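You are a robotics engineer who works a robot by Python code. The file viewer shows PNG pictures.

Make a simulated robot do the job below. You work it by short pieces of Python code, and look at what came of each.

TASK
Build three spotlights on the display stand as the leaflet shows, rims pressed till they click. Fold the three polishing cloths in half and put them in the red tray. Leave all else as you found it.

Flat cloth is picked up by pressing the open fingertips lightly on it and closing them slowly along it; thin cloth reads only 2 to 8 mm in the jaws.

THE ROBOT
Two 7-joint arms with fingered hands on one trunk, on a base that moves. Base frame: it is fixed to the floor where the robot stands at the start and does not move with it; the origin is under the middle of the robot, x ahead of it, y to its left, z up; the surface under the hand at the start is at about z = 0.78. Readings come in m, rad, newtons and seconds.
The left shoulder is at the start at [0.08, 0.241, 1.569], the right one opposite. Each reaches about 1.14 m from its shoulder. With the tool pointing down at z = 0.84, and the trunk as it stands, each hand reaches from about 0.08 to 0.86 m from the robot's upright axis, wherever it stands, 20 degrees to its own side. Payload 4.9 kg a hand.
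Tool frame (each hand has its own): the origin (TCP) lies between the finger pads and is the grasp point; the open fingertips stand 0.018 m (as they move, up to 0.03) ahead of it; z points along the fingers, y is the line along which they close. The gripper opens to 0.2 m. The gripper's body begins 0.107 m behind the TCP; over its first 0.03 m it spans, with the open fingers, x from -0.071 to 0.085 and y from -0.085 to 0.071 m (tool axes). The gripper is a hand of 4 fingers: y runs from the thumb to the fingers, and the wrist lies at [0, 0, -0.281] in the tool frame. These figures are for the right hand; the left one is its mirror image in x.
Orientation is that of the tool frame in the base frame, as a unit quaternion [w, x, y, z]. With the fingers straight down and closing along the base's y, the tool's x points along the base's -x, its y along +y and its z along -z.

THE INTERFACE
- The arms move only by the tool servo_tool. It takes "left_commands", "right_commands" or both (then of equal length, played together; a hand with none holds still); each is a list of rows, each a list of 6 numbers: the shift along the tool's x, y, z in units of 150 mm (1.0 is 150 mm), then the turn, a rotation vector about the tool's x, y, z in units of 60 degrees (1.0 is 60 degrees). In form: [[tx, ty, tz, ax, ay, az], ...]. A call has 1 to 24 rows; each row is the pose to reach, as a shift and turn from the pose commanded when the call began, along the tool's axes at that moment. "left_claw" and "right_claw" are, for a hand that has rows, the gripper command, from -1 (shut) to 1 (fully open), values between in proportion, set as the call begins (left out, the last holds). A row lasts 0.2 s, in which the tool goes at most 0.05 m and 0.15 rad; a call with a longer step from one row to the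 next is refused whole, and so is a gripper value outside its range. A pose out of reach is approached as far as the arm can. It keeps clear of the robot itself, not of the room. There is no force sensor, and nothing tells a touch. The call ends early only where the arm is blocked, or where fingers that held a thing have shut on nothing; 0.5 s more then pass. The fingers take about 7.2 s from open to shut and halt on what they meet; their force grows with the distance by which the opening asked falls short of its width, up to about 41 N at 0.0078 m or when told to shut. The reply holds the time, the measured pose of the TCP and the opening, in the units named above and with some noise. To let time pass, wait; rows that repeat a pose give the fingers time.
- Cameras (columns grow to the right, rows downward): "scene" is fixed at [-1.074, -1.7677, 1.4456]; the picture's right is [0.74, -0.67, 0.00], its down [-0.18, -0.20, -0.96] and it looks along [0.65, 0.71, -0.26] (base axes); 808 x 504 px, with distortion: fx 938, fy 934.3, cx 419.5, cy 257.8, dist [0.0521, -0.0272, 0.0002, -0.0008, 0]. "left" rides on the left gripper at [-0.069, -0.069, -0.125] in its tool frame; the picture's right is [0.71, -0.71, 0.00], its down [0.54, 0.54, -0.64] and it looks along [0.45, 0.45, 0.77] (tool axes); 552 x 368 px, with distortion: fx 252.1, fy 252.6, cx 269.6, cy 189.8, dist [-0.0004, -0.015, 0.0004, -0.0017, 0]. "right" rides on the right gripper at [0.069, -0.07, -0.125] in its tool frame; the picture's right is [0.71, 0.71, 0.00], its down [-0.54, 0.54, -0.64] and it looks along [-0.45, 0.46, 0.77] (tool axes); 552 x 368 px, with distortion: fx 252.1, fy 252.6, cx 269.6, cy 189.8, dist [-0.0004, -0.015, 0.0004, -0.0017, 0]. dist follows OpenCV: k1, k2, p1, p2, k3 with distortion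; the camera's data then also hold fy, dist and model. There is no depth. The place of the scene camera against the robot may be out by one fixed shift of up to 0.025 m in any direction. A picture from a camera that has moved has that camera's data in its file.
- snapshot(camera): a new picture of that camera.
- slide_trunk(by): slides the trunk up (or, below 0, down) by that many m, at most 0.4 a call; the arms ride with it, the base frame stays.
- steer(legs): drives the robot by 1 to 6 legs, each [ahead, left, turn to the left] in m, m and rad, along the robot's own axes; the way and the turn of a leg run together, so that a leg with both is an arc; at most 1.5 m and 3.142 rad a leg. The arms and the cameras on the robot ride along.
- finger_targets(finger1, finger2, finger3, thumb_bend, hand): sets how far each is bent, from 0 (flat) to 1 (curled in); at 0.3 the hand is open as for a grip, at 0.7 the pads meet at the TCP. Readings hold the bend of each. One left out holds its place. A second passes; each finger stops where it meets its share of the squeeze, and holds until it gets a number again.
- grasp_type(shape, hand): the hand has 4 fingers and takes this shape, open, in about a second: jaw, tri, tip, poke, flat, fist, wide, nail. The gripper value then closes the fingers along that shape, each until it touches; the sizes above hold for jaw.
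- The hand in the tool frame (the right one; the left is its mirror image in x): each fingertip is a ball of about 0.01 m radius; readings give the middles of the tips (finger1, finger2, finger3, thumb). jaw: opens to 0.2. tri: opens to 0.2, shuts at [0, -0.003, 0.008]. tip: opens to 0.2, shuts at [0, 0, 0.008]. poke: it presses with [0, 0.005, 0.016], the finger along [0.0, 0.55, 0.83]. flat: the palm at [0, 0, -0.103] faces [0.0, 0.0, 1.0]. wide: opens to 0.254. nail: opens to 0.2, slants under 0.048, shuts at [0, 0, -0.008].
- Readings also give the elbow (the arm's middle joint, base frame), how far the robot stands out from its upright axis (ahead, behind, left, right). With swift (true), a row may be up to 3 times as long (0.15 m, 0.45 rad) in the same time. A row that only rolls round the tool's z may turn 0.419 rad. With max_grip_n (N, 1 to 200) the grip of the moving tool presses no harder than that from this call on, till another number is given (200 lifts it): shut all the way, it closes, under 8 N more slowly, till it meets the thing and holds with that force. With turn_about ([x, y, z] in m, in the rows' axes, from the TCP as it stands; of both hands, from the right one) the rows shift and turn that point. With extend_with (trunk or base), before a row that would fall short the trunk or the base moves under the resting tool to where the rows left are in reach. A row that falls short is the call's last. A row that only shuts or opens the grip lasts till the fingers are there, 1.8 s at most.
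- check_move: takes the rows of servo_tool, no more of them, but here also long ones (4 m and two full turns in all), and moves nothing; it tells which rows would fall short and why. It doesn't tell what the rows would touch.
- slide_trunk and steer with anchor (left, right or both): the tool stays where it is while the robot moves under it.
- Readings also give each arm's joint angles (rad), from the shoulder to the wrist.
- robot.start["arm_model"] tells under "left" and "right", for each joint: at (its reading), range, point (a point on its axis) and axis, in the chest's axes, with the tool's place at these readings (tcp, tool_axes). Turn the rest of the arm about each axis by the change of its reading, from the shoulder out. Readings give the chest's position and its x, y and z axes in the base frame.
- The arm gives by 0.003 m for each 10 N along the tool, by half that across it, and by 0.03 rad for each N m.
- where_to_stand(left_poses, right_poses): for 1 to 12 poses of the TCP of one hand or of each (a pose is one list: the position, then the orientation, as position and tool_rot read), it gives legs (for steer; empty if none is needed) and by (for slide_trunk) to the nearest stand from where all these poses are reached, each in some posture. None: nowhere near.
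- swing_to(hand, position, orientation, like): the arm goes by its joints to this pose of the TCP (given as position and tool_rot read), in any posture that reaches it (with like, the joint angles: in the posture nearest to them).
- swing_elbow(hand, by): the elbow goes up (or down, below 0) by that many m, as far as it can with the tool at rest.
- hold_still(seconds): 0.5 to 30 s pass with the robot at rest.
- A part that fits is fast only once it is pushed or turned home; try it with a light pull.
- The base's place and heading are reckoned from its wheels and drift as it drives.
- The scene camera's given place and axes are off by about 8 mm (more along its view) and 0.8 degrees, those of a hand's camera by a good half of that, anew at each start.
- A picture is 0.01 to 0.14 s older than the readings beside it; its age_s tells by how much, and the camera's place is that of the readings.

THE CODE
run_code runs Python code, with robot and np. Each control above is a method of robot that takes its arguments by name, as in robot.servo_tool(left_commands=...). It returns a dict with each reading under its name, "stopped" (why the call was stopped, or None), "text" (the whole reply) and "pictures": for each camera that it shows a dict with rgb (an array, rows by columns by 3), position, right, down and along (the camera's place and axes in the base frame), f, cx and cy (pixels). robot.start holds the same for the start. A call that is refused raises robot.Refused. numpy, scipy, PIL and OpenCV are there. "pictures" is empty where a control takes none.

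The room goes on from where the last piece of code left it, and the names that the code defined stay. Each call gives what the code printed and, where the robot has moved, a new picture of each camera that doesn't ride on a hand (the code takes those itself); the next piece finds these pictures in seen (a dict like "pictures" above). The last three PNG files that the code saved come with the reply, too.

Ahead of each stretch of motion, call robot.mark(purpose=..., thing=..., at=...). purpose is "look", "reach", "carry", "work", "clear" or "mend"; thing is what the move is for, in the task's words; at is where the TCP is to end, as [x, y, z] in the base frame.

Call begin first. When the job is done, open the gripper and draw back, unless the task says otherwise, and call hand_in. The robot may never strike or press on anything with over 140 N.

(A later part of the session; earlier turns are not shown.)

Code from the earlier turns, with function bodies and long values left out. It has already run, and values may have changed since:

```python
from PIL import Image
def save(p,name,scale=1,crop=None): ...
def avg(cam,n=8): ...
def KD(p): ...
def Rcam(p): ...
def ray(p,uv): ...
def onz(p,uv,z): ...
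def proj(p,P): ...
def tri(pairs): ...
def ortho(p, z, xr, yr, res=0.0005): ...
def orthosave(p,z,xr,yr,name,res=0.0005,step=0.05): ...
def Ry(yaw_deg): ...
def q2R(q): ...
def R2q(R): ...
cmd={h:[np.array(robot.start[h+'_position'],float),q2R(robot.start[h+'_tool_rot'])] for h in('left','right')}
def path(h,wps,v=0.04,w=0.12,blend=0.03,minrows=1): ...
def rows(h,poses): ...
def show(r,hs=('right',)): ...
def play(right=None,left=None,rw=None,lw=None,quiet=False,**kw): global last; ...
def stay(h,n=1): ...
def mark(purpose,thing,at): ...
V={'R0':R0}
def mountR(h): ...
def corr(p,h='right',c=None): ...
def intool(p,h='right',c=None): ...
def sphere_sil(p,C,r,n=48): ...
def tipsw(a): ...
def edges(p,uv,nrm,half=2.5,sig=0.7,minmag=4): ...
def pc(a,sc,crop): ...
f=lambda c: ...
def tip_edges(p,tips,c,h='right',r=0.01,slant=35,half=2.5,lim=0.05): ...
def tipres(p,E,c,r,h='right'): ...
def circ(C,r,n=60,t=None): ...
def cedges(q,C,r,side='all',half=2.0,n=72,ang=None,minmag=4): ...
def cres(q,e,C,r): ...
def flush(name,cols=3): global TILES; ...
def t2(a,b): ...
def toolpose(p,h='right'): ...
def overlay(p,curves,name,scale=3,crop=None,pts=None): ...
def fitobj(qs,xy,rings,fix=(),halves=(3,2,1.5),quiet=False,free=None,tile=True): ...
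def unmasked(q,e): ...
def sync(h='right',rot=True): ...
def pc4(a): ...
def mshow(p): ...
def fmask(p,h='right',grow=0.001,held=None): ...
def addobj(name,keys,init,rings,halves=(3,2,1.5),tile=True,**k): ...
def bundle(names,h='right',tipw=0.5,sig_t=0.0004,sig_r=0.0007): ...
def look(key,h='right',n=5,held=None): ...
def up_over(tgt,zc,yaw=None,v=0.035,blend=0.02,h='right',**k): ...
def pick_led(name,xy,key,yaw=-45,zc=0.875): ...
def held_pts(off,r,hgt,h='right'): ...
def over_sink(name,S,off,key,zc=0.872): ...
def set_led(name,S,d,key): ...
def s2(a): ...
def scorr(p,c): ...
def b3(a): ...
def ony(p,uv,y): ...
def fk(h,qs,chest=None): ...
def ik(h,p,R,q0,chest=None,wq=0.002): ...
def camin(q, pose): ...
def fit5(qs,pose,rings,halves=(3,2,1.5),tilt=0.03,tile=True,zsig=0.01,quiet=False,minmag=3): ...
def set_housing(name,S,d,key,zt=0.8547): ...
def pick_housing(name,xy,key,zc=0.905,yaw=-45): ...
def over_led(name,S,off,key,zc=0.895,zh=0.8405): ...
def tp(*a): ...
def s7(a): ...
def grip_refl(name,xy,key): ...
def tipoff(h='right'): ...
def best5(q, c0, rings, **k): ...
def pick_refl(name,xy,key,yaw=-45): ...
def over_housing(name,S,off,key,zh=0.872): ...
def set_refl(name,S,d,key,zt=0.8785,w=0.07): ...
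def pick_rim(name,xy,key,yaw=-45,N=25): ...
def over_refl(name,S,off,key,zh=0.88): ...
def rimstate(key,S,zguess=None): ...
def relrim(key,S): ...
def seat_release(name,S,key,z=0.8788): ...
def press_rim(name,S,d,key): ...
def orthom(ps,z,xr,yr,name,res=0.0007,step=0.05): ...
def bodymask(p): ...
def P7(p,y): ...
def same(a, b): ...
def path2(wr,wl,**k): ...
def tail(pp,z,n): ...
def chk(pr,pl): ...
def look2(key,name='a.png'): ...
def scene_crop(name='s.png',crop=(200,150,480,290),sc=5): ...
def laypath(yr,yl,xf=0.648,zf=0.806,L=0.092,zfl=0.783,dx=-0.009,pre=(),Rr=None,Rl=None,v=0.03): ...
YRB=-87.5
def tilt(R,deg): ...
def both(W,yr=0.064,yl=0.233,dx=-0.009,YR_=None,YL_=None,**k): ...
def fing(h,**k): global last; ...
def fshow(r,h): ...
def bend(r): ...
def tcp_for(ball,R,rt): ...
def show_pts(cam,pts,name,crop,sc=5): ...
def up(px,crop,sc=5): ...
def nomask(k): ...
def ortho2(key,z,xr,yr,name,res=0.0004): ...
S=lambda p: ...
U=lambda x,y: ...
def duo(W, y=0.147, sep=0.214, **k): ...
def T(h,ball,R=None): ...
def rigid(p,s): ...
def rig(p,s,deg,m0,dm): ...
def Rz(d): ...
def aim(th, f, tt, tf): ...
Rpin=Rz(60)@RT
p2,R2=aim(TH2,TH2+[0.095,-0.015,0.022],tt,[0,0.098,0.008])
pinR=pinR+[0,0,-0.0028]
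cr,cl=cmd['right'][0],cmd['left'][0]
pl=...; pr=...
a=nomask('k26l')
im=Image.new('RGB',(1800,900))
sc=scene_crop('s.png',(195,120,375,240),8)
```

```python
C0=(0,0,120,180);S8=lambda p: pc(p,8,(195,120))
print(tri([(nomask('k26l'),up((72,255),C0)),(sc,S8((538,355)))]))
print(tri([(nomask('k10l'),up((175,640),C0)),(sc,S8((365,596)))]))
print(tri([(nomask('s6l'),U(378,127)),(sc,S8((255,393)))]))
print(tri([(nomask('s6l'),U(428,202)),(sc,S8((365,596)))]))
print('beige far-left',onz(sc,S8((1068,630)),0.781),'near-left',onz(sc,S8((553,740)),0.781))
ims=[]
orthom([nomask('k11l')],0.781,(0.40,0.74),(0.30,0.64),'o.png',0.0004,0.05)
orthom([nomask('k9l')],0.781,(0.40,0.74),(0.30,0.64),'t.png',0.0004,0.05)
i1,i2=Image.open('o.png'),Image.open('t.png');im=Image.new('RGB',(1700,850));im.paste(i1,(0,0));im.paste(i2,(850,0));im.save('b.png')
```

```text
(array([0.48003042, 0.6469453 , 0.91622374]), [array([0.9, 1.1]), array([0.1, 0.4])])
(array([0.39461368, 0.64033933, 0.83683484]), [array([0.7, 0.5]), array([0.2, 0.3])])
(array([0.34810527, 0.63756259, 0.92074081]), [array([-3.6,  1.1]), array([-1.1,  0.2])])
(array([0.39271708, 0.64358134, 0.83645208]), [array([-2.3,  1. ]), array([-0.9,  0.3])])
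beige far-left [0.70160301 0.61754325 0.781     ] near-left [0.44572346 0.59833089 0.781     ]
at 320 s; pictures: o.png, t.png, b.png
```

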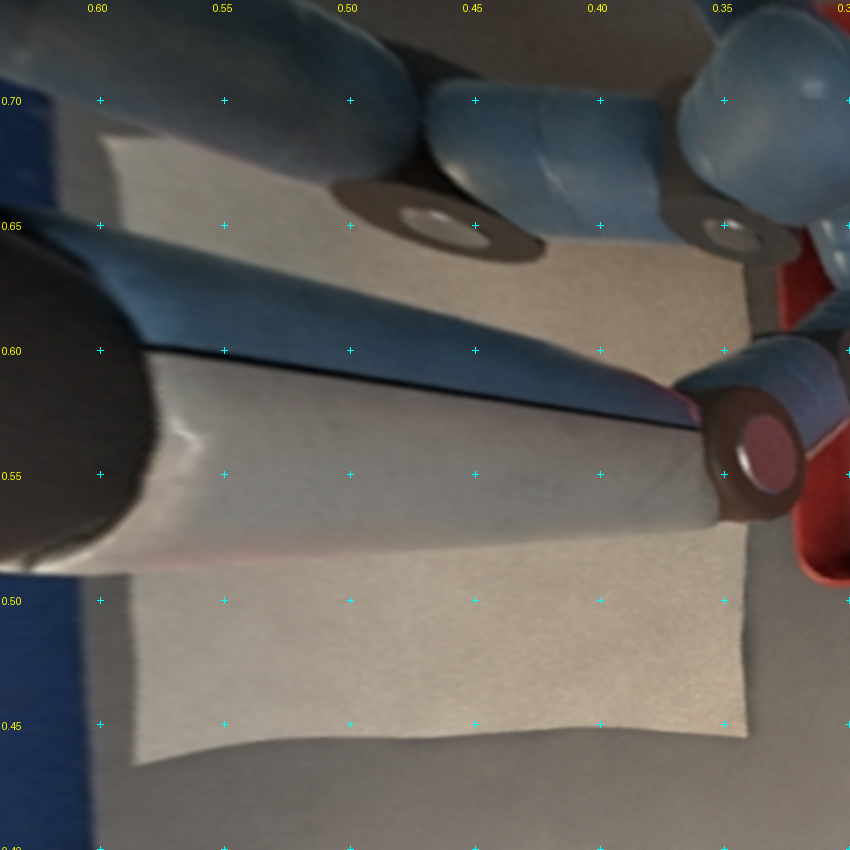

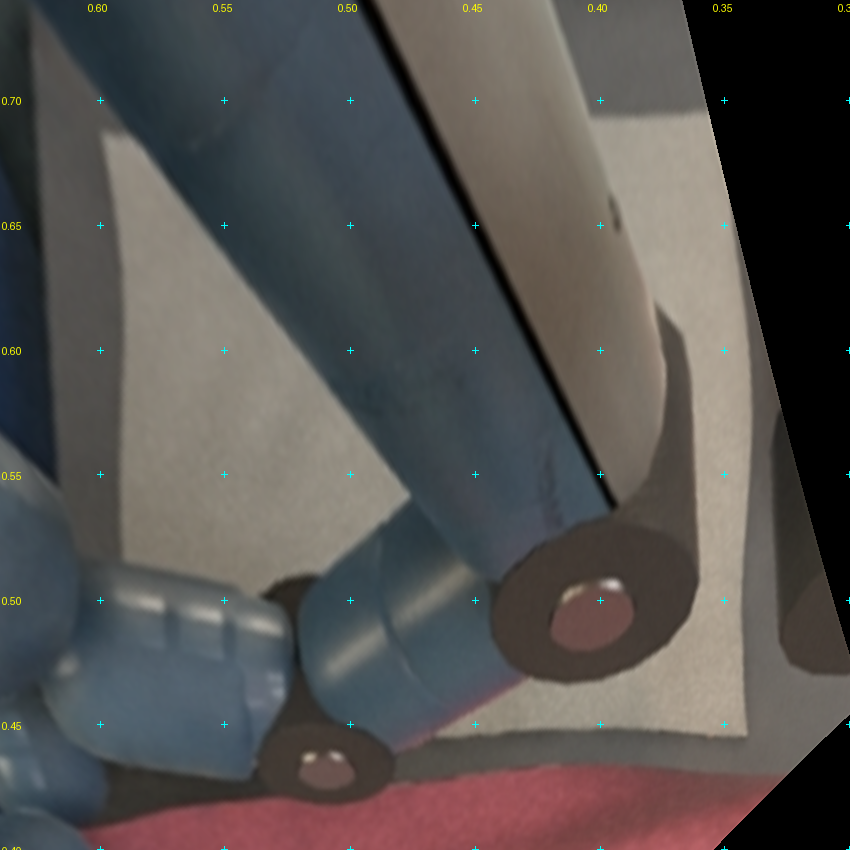

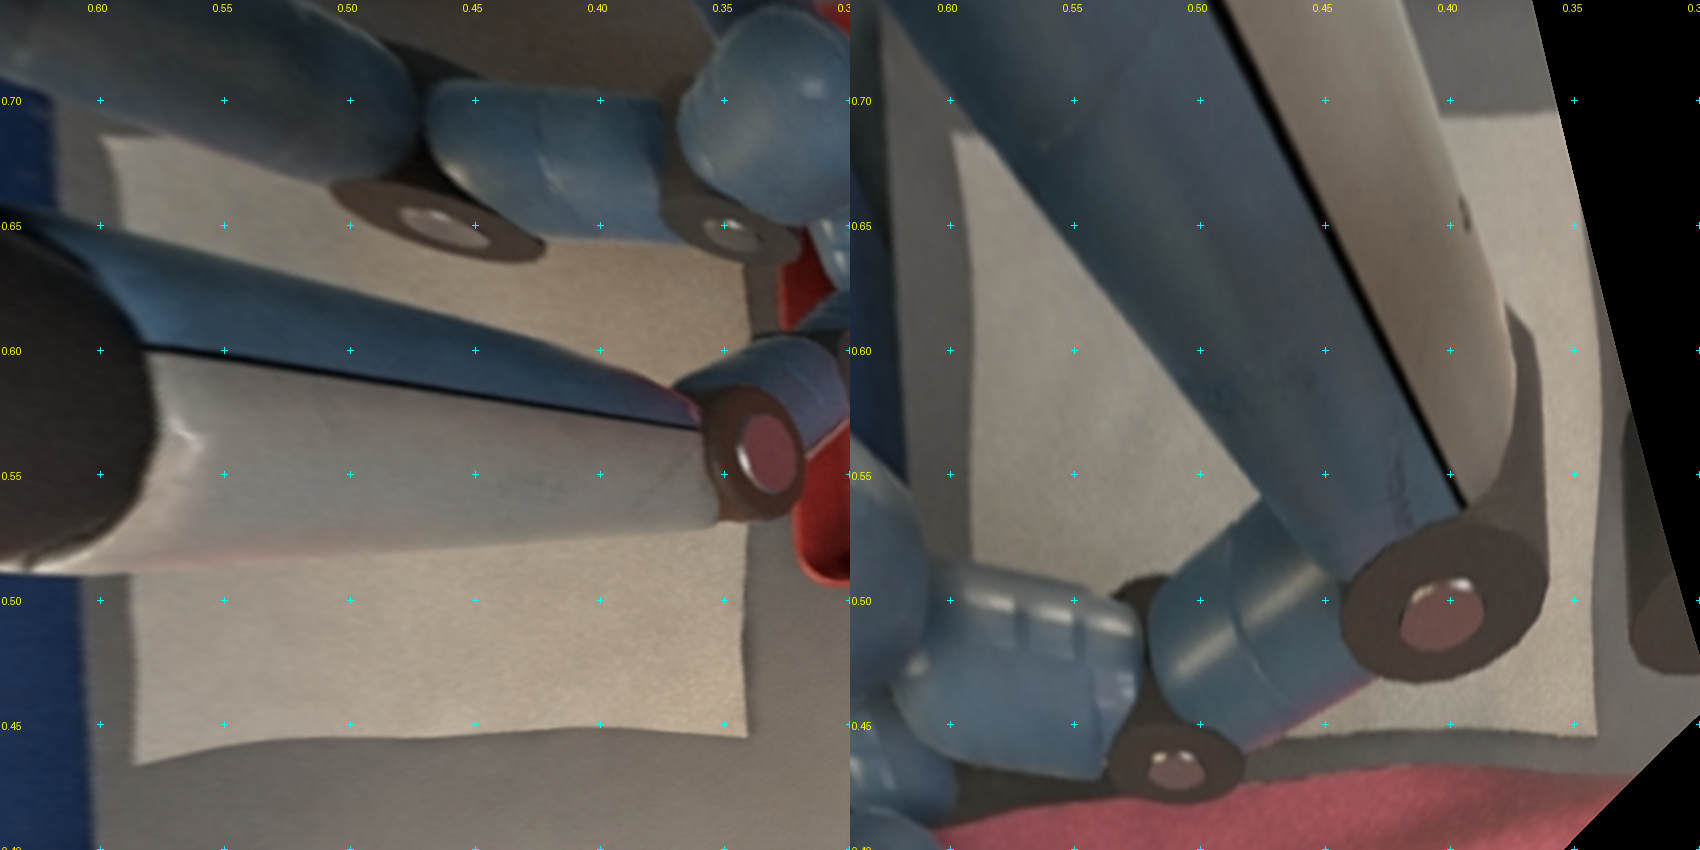

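```python
BR=np.array([0.543,0.356]);BL=np.array([0.5355,0.569])
mark('reach','beige polishing cloth',[*BR,0.797])
fing('right',thumb_bend=0.68,finger2=0.485)
fing('left',thumb_bend=0.68,finger2=0.485)
pr,pl=path2([([0.55,0.32,0.89],Ry(YRB)),([*BR,0.85],None)],[([0.542,0.54,0.89],Ry(YRB)),([BL[0],0.568,0.85],None)],v=0.035,blend=0.03)
d=[np.round(l[0]-r[0],3) for r,l in zip(pr,pl)];print(min(x[1] for x in d))
chk(pr,pl);play(right=pr,left=pl)
a,b=look2('m0','a.png')
ortho2('m0',0.781,(0.40,0.74),(0.30,0.64),'t.png')
```

```text
right t 321.0 None bend [0.75, 0.57, 1.0, 0.69] tips [[0.0339, -0.0003, -0.0394], [-0.0004, 0.0432, 0.0085], [0.0259, -0.0004, -0.0569], [-0.0003, -0.0104, 0.0051]] w 0.0421
left t 322.3 None bend [0.75, 0.46, 1.0, 0.68] tips [[-0.0339, 0.0007, -0.0391], [-0.0001, 0.068, 0.01], [-0.0258, -0.0002, -0.0568], [-0.0008, -0.0119, 0.005]] w 0.0419
0.212
every row is in reach
left fingertips at the last pose, as now bent (base frame): [[0.537, 0.534, 0.889], [0.603, 0.571, 0.84], [0.537, 0.542, 0.907], [0.523, 0.568, 0.845]]
right fingertips at the last pose, as now bent (base frame): [[0.54, 0.391, 0.89], [0.606, 0.36, 0.843], [0.541, 0.383, 0.908], [0.531, 0.356, 0.846]]
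right t 325.5 pos [0.5422 0.3568 0.8516] err mm [-0.8  0.8  1.6] rot err deg [ 0.16  0.   -0.07] w 0.0421 stop None
   tips [[0.0339, -0.0003, -0.0394], [0.0005, 0.0635, 0.0073], [0.0259, -0.0004, -0.0569], [-0.0003, -0.0104, 0.0051]] bend [0.75, 0.48, 1.0, 0.69]
left t 325.5 pos [0.5348 0.568  0.8503] err mm [-0.7  0.   0.3] rot err deg [ 0.   -0.16 -0.07] w 0.0419 stop None
   tips [[-0.0339, 0.0007, -0.0391], [0.0005, 0.0649, 0.0097], [-0.0258, -0.0002, -0.0568], [-0.0008, -0.0119, 0.005]] bend [0.75, 0.48, 1.0, 0.68]
m0l tcp(pic) [0.5346 0.568  0.8507] pic-cmd mm [-0.9  0.   0.7] rot-cmd [-0.1  -0.25 -0.15]
m0r tcp(pic) [0.5433 0.3559 0.8511] pic-cmd mm [ 0.3 -0.1  1.1] rot-cmd [ 0.08  0.01 -0.09]
at 326 s; pictures: scene, a.png, t.png
```

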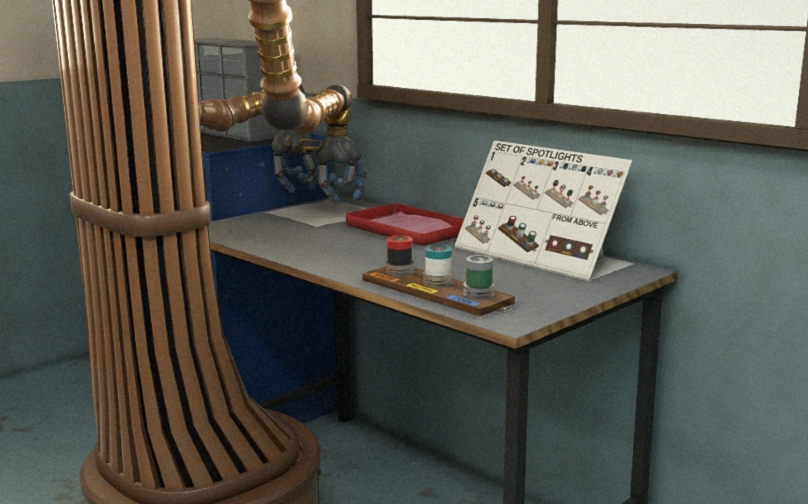

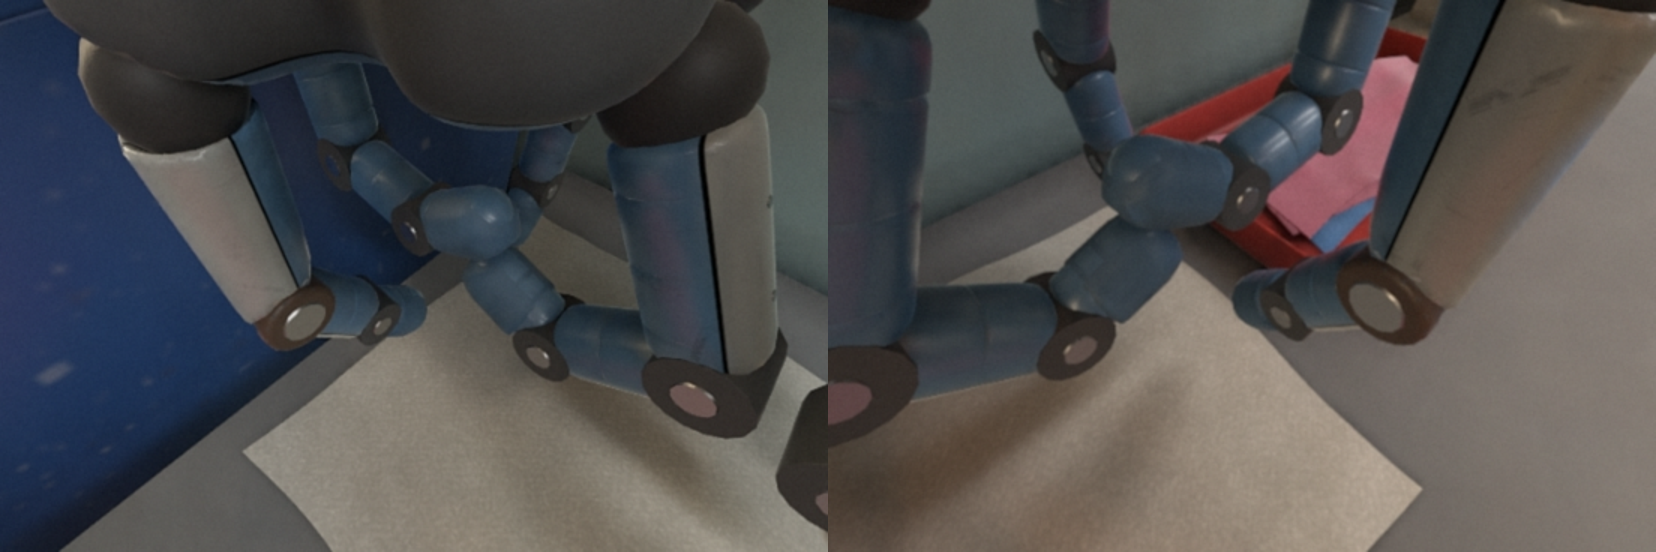

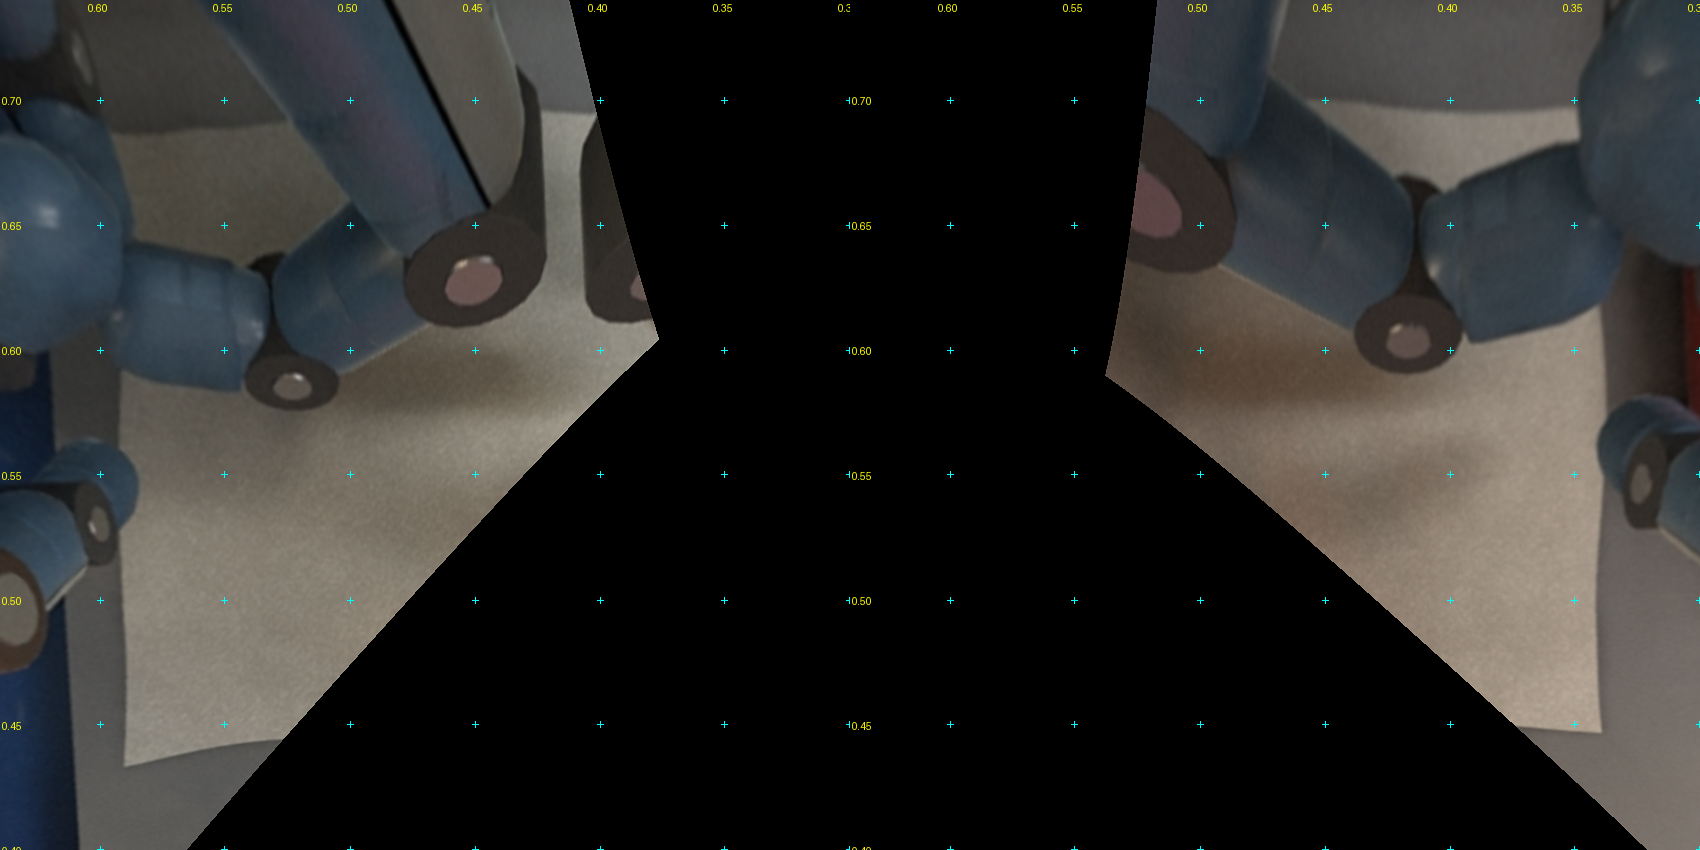

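```python
u=np.array([np.cos(np.radians(2.5)),np.sin(np.radians(2.5)),0])
thR=np.array([0.5355,0.3555,0.7888]);thL=np.array([0.5240,0.5675,0.7904])
pR,RR=aim(thR,thR+u*0.074+[0,0,0.0005],[0,-0.0104,0.0051],[0,0.0635,0.0078])
pL,RL=aim(thL,thL+u*0.077+[0,0,0.0005],[0,-0.0119,0.005],[0,0.0649,0.0088])
print(pR,pL)
mark('reach','beige polishing cloth',pR)
pr,pl=path2([(pR+[0,0,0.012],RR)],[(pL+[0,0,0.012],RL)],v=0.018)
pr=tail(pr,pR[2],3);pl=tail(pl,pL[2],3)
play(right=pr,left=pl)
a,b=look2('m1','a.png')
```

```text
[0.54565994 0.35594359 0.79434516] [0.53559083 0.56800607 0.79605743]
right t 327.2 pos [0.545  0.3574 0.7974] err mm [-0.7  1.5  3.1] rot err deg [ 0.19  0.13 -0.06] w 0.0418 stop None
   tips [[0.0339, -0.0003, -0.0394], [0.0005, 0.0635, 0.0073], [0.0259, -0.0004, -0.0569], [-0.0003, -0.0104, 0.0051]] bend [0.75, 0.48, 1.0, 0.68]
left t 327.2 pos [0.5352 0.5679 0.7971] err mm [-0.4 -0.1  1. ] rot err deg [-0.07  0.29 -0.07] w 0.0418 stop None
   tips [[-0.0339, 0.0007, -0.0391], [0.0005, 0.0649, 0.0097], [-0.0258, -0.0002, -0.0568], [0.0001, -0.0118, 0.005]] bend [0.75, 0.48, 1.0, 0.68]
m1l tcp(pic) [0.5349 0.568  0.7975] pic-cmd mm [-0.7 -0.   1.4] rot-cmd [-0.24  0.3  -0.12]
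m1r tcp(pic) [0.5463 0.3564 0.7968] pic-cmd mm [0.7 0.4 2.5] rot-cmd [ 0.12  0.07 -0.09]
at 327 s; pictures: scene, a.png
```

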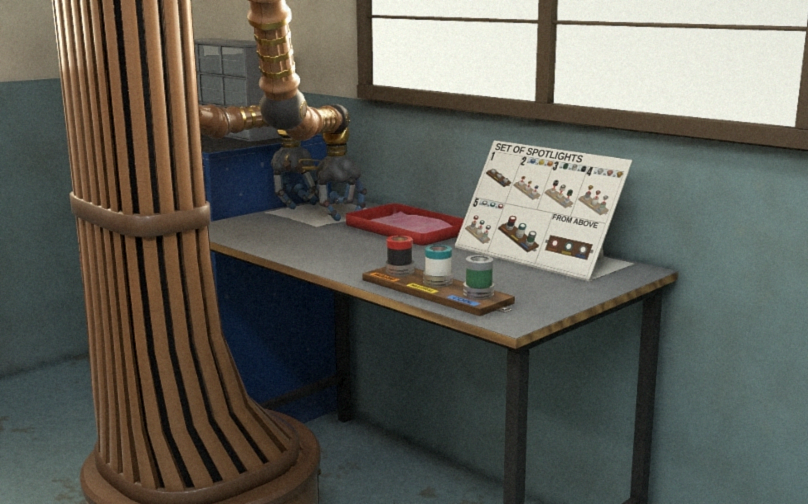

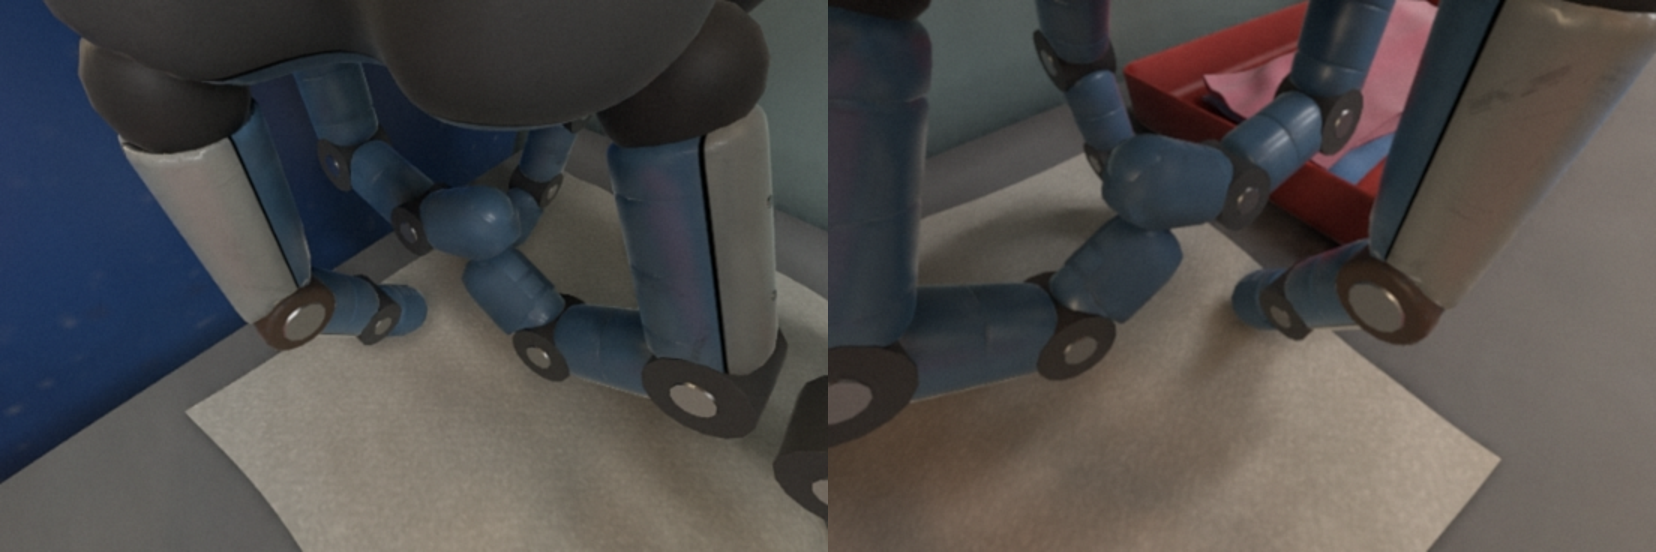

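```python
mark('work','beige polishing cloth',pR)
pL=pL+[0,0,-0.001]
play(left=[(pL,RL)],quiet=True)
fing('left',finger2=0.6)
fing('right',finger2=0.6)
a,b=look2('m2','a.png')
ortho2('m2',0.781,(0.40,0.74),(0.30,0.64),'t.png')
sc=scene_crop('s.png',(255,170,375,240),12)
```

```text
left t 328.9 None bend [0.75, 0.49, 1.0, 0.68] tips [[-0.0339, 0.0007, -0.0391], [0.0, 0.0595, 0.0104], [-0.0258, -0.0002, -0.0568], [0.0002, -0.0121, 0.0054]] w 0.042
right t 329.9 None bend [0.75, 0.5, 1.0, 0.69] tips [[0.0339, -0.0003, -0.0394], [0.0005, 0.0572, 0.0123], [0.0259, -0.0004, -0.0569], [-0.0003, -0.0104, 0.0051]] w 0.0419
m2l tcp(pic) [0.5384 0.5681 0.7987] pic-cmd mm [2.8 0.1 3.6] rot-cmd [-0.21 -0.83 -0.1 ]
m2r tcp(pic) [0.5483 0.3566 0.799 ] pic-cmd mm [2.7 0.6 4.6] rot-cmd [ 0.29 -0.92 -0.2 ]
at 330 s; pictures: scene, a.png, t.png, s.png
```

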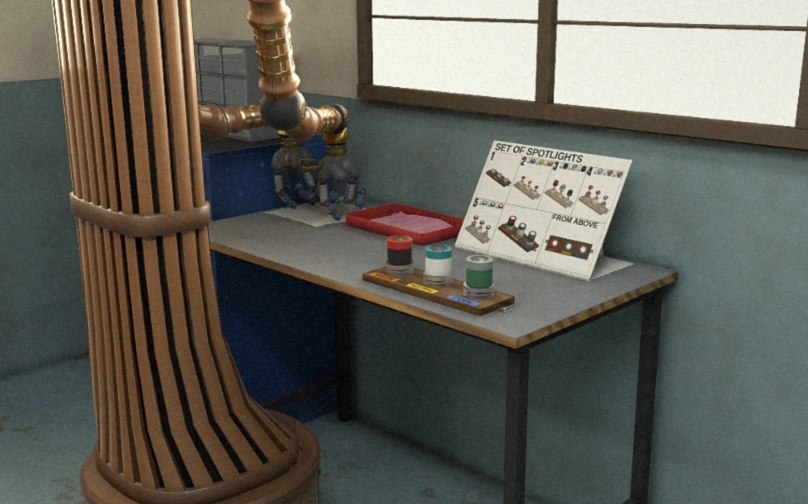

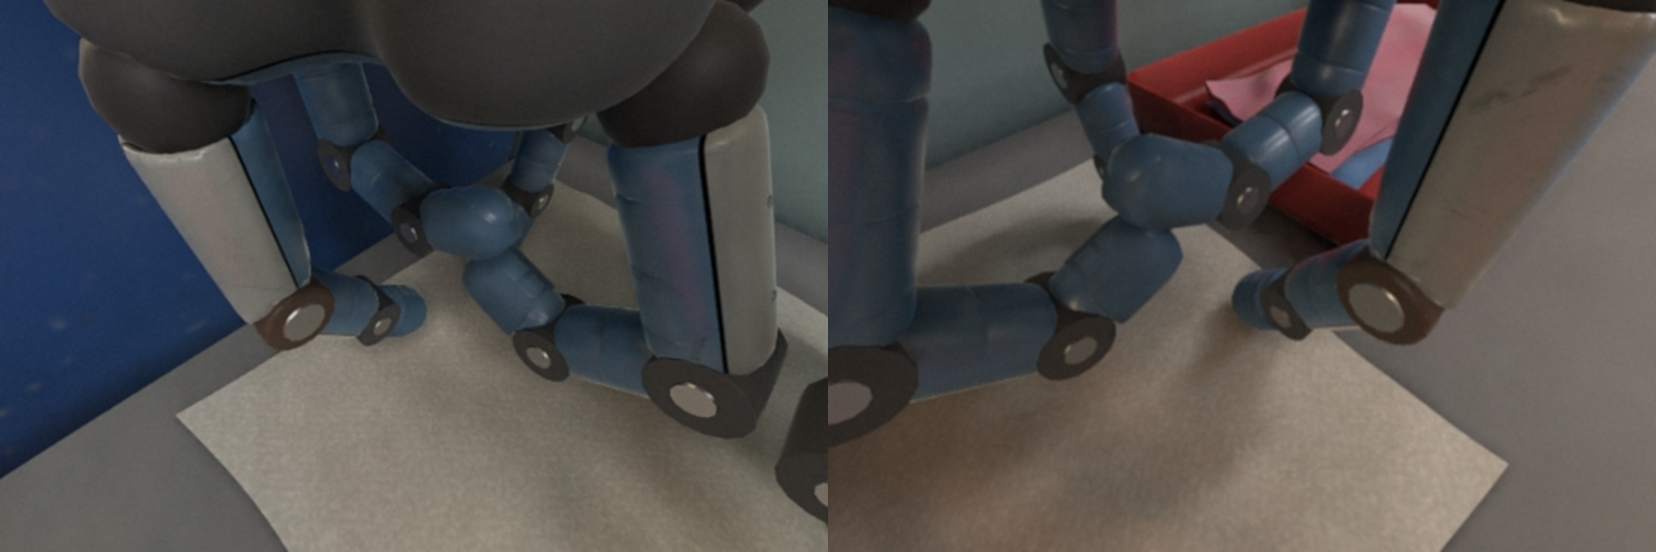

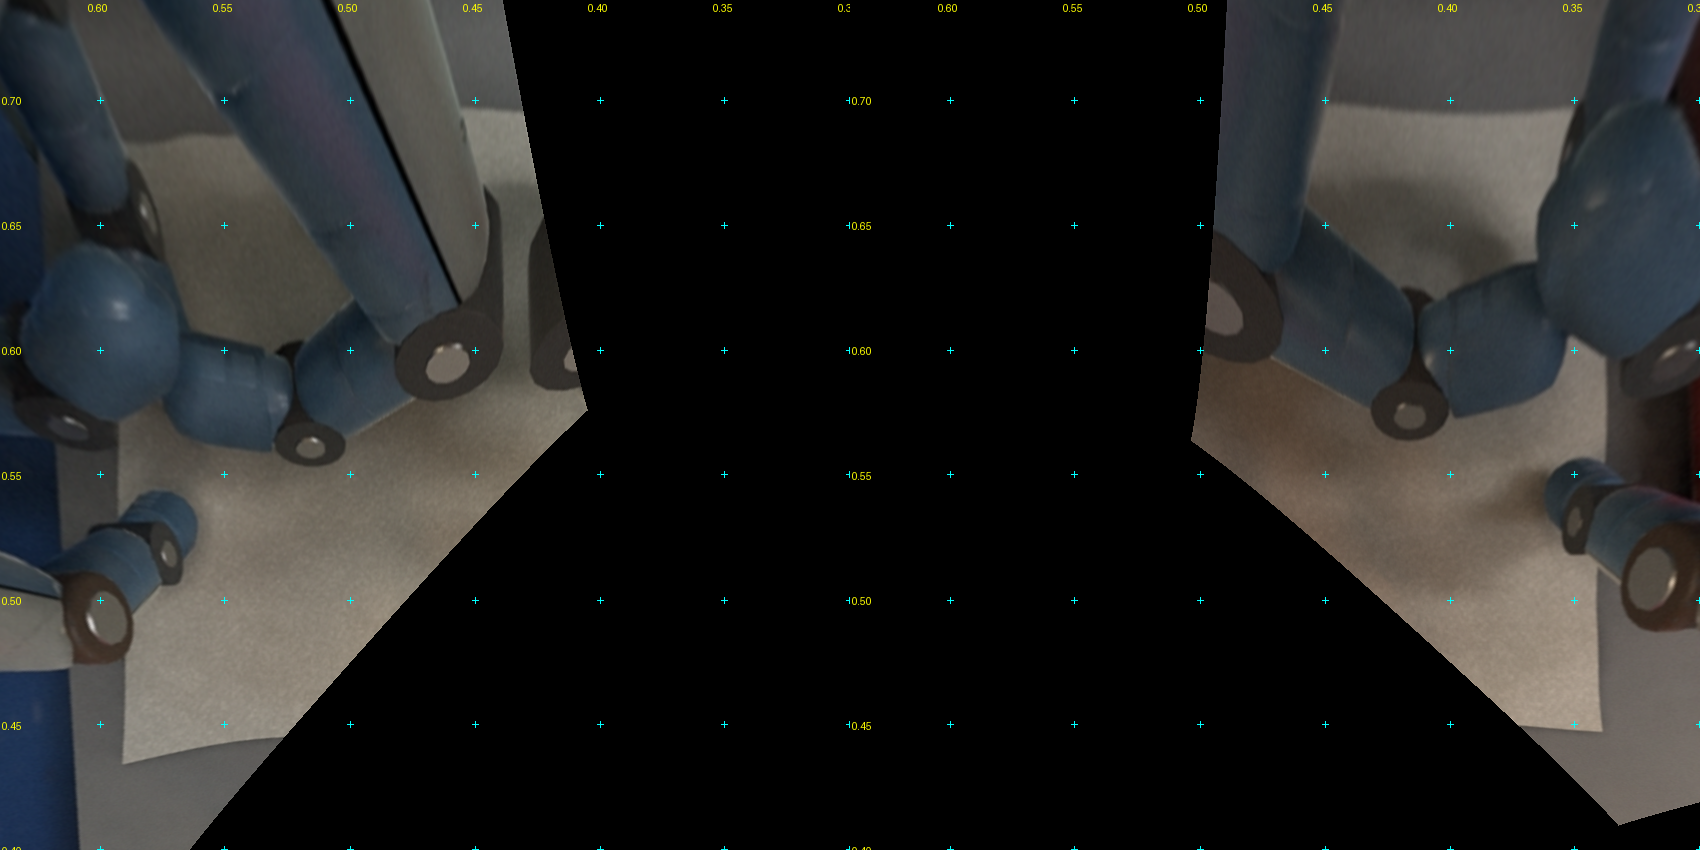

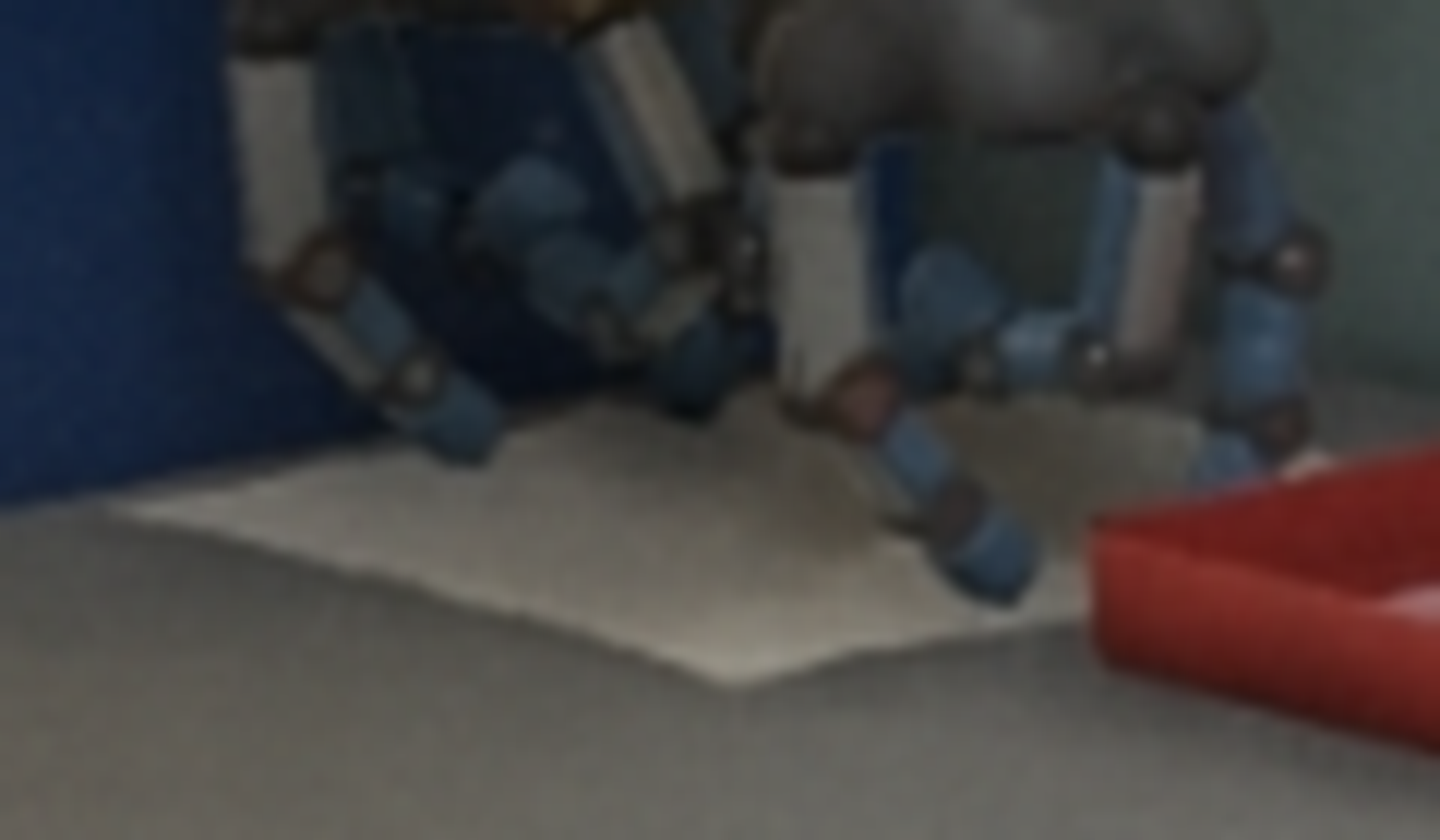

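```python
pR,RR=aim(thR+[0,0,0.0003],thR+u*0.074+[0,0,0.0028],[0,-0.0104,0.0051],[0,0.0635,0.0078])
pL,RL=aim(thL+[0,0,-0.0007],thL+u*0.077+[0,0,0.0012],[0,-0.0119,0.005],[0,0.0649,0.0088])
play(right=[(pR,RR)]*2,left=[(pL,RL)]*2,max_grip_n=45)
a,b=look2('m3','a.png')
ortho2('m3',0.781,(0.40,0.74),(0.30,0.64),'t.png')
```

```text
right t 330.8 pos [0.5465 0.3579 0.7993] err mm [1.  2.  4.4] rot err deg [-0.07 -0.35 -0.15] w 0.0432 stop None
   tips [[0.0339, -0.0003, -0.0394], [-0.0001, 0.0555, 0.0121], [0.0259, -0.0004, -0.0569], [0.0001, -0.0118, 0.0064]] bend [0.75, 0.51, 1.0, 0.69]
left t 330.8 pos [0.5371 0.5679 0.7979] err mm [ 1.6 -0.1  2.3] rot err deg [ 0.16 -0.37 -0.14] w 0.042 stop None
   tips [[-0.0339, 0.0007, -0.0391], [-0.0007, 0.0357, 0.0092], [-0.0258, -0.0002, -0.0568], [0.0004, -0.0105, 0.0058]] bend [0.75, 0.59, 1.0, 0.69]
m3l tcp(pic) [0.5368 0.568  0.7983] pic-cmd mm [1.3 0.  2.7] rot-cmd [ 0.07 -0.35 -0.13]
m3r tcp(pic) [0.5478 0.357  0.7989] pic-cmd mm [2.3 1.1 4. ] rot-cmd [-0.04 -0.53 -0.2 ]
at 331 s; pictures: scene, a.png, t.png
```

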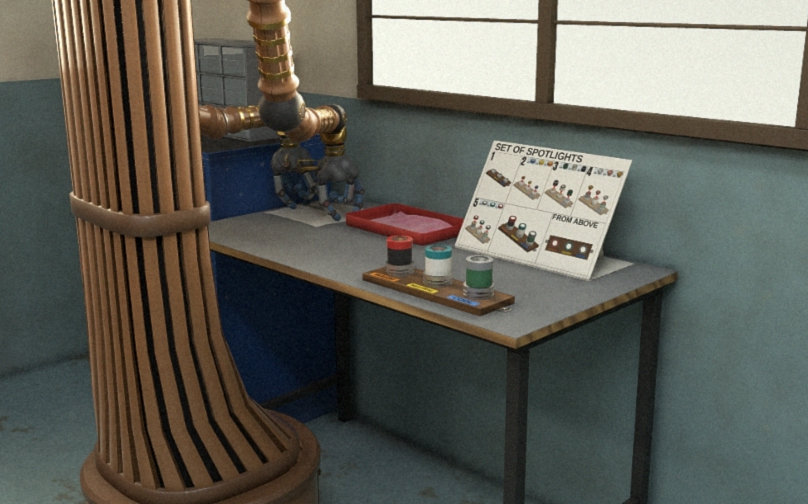

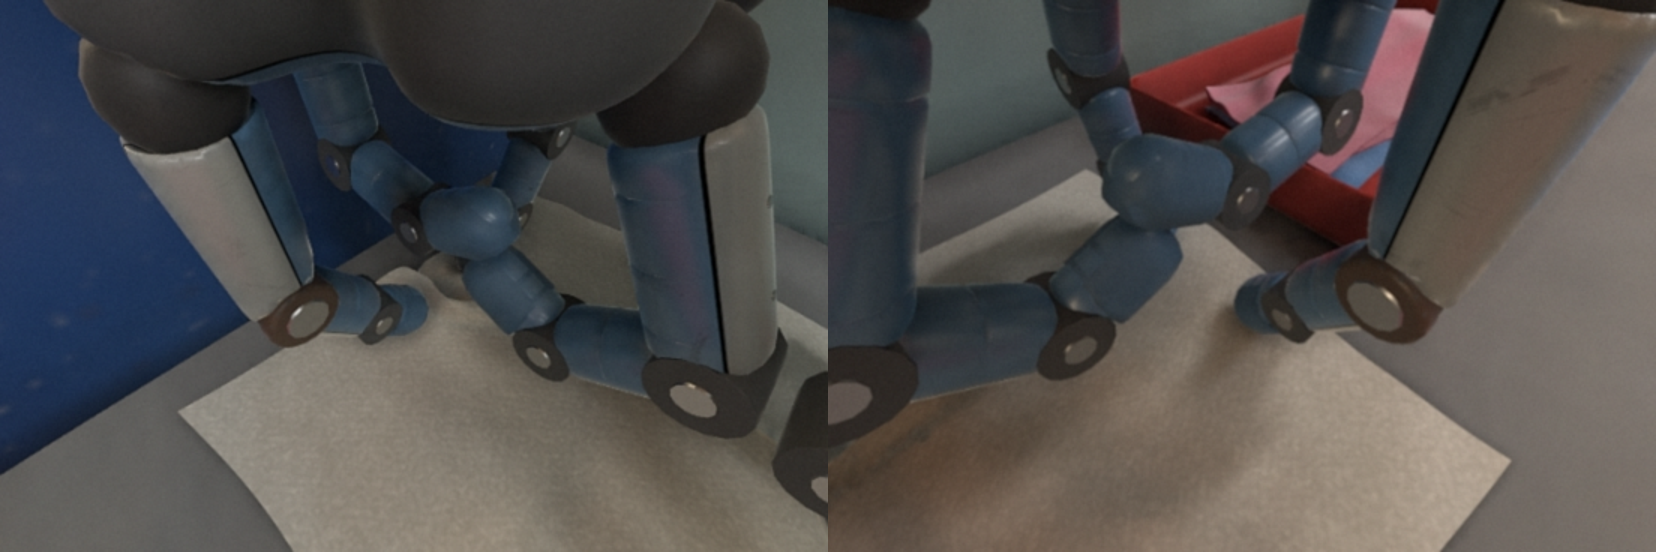

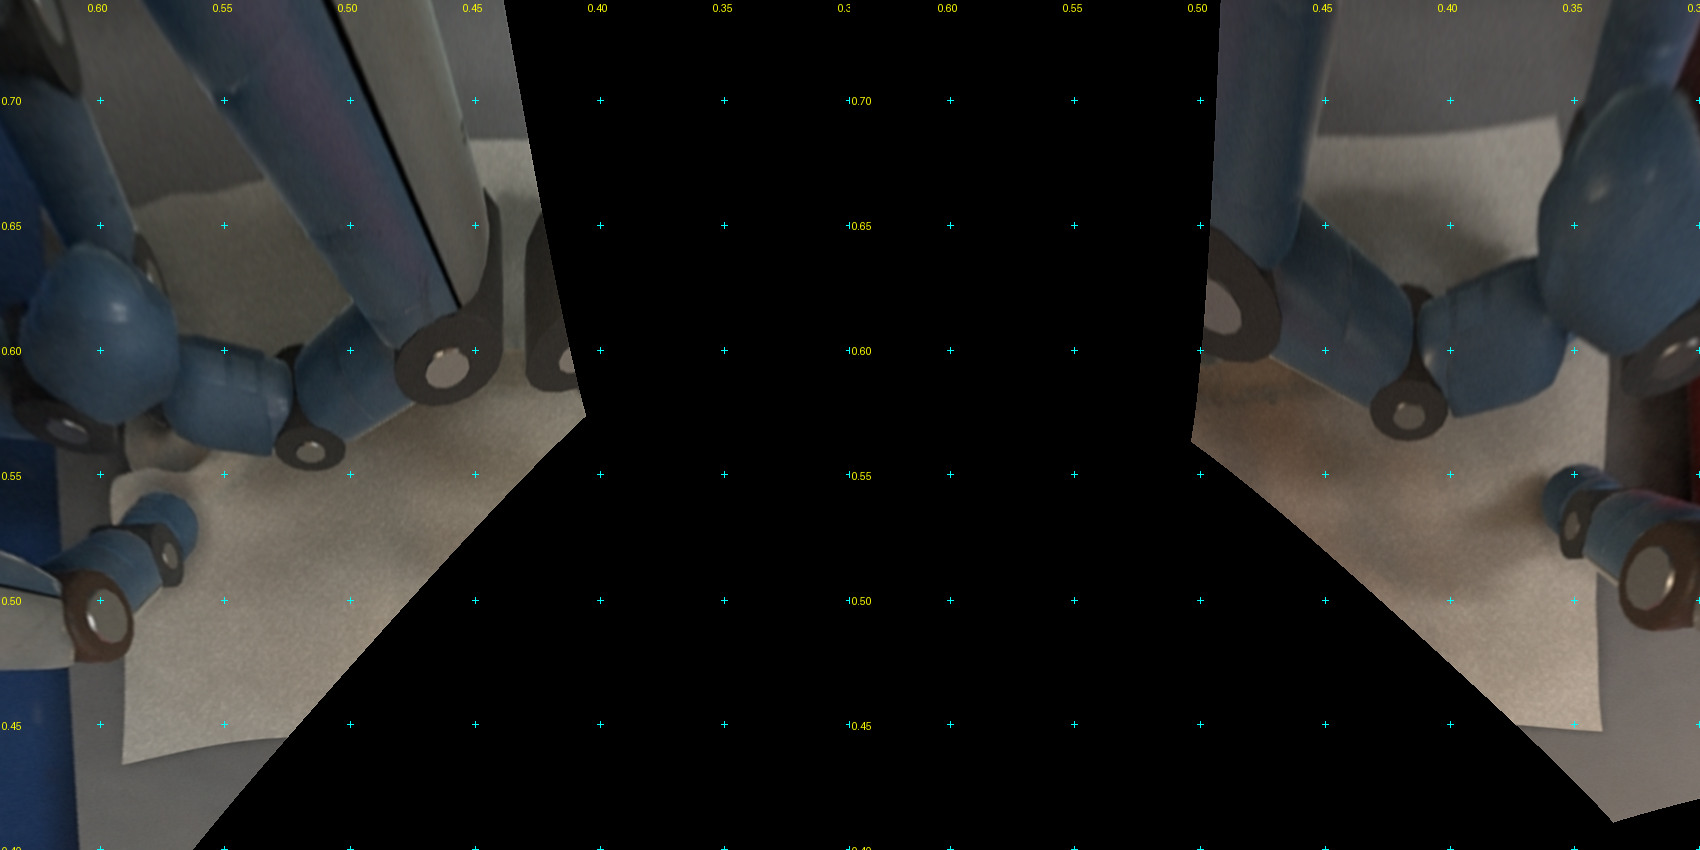

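```python
fing('right',finger2=0.6)
r=robot.hold_still(seconds=0.5);last=r;fshow(r,'right');fshow(r,'left')
a,b=look2('m4','a.png')
ortho2('m4',0.781,(0.40,0.74),(0.30,0.64),'t.png')
sc=scene_crop('s.png',(255,170,375,240),12)
```

```text
right t 331.9 None bend [0.75, 0.61, 1.0, 0.69] tips [[0.0339, -0.0003, -0.0394], [0.0005, 0.0335, 0.0079], [0.0259, -0.0004, -0.0569], [-0.0002, -0.011, 0.0068]] w 0.0422
right t 332.4 None bend [0.75, 0.61, 1.0, 0.69] tips [[0.0339, -0.0003, -0.0394], [0.0005, 0.0335, 0.0079], [0.0259, -0.0004, -0.0569], [-0.0002, -0.011, 0.0068]] w 0.0422
left t 332.4 None bend [0.75, 0.6, 1.0, 0.69] tips [[-0.0339, 0.0007, -0.0391], [-0.0009, 0.0348, 0.0084], [-0.0258, -0.0002, -0.0568], [-0.0004, -0.0112, 0.0049]] w 0.042
m4l tcp(pic) [0.5368 0.568  0.7983] pic-cmd mm [1.3 0.  2.7] rot-cmd [ 0.07 -0.32 -0.11]
m4r tcp(pic) [0.5462 0.3569 0.7975] pic-cmd mm [0.7 0.9 2.6] rot-cmd [-0.14 -0.04 -0.09]
at 332 s; pictures: scene, a.png, t.png, s.png
```

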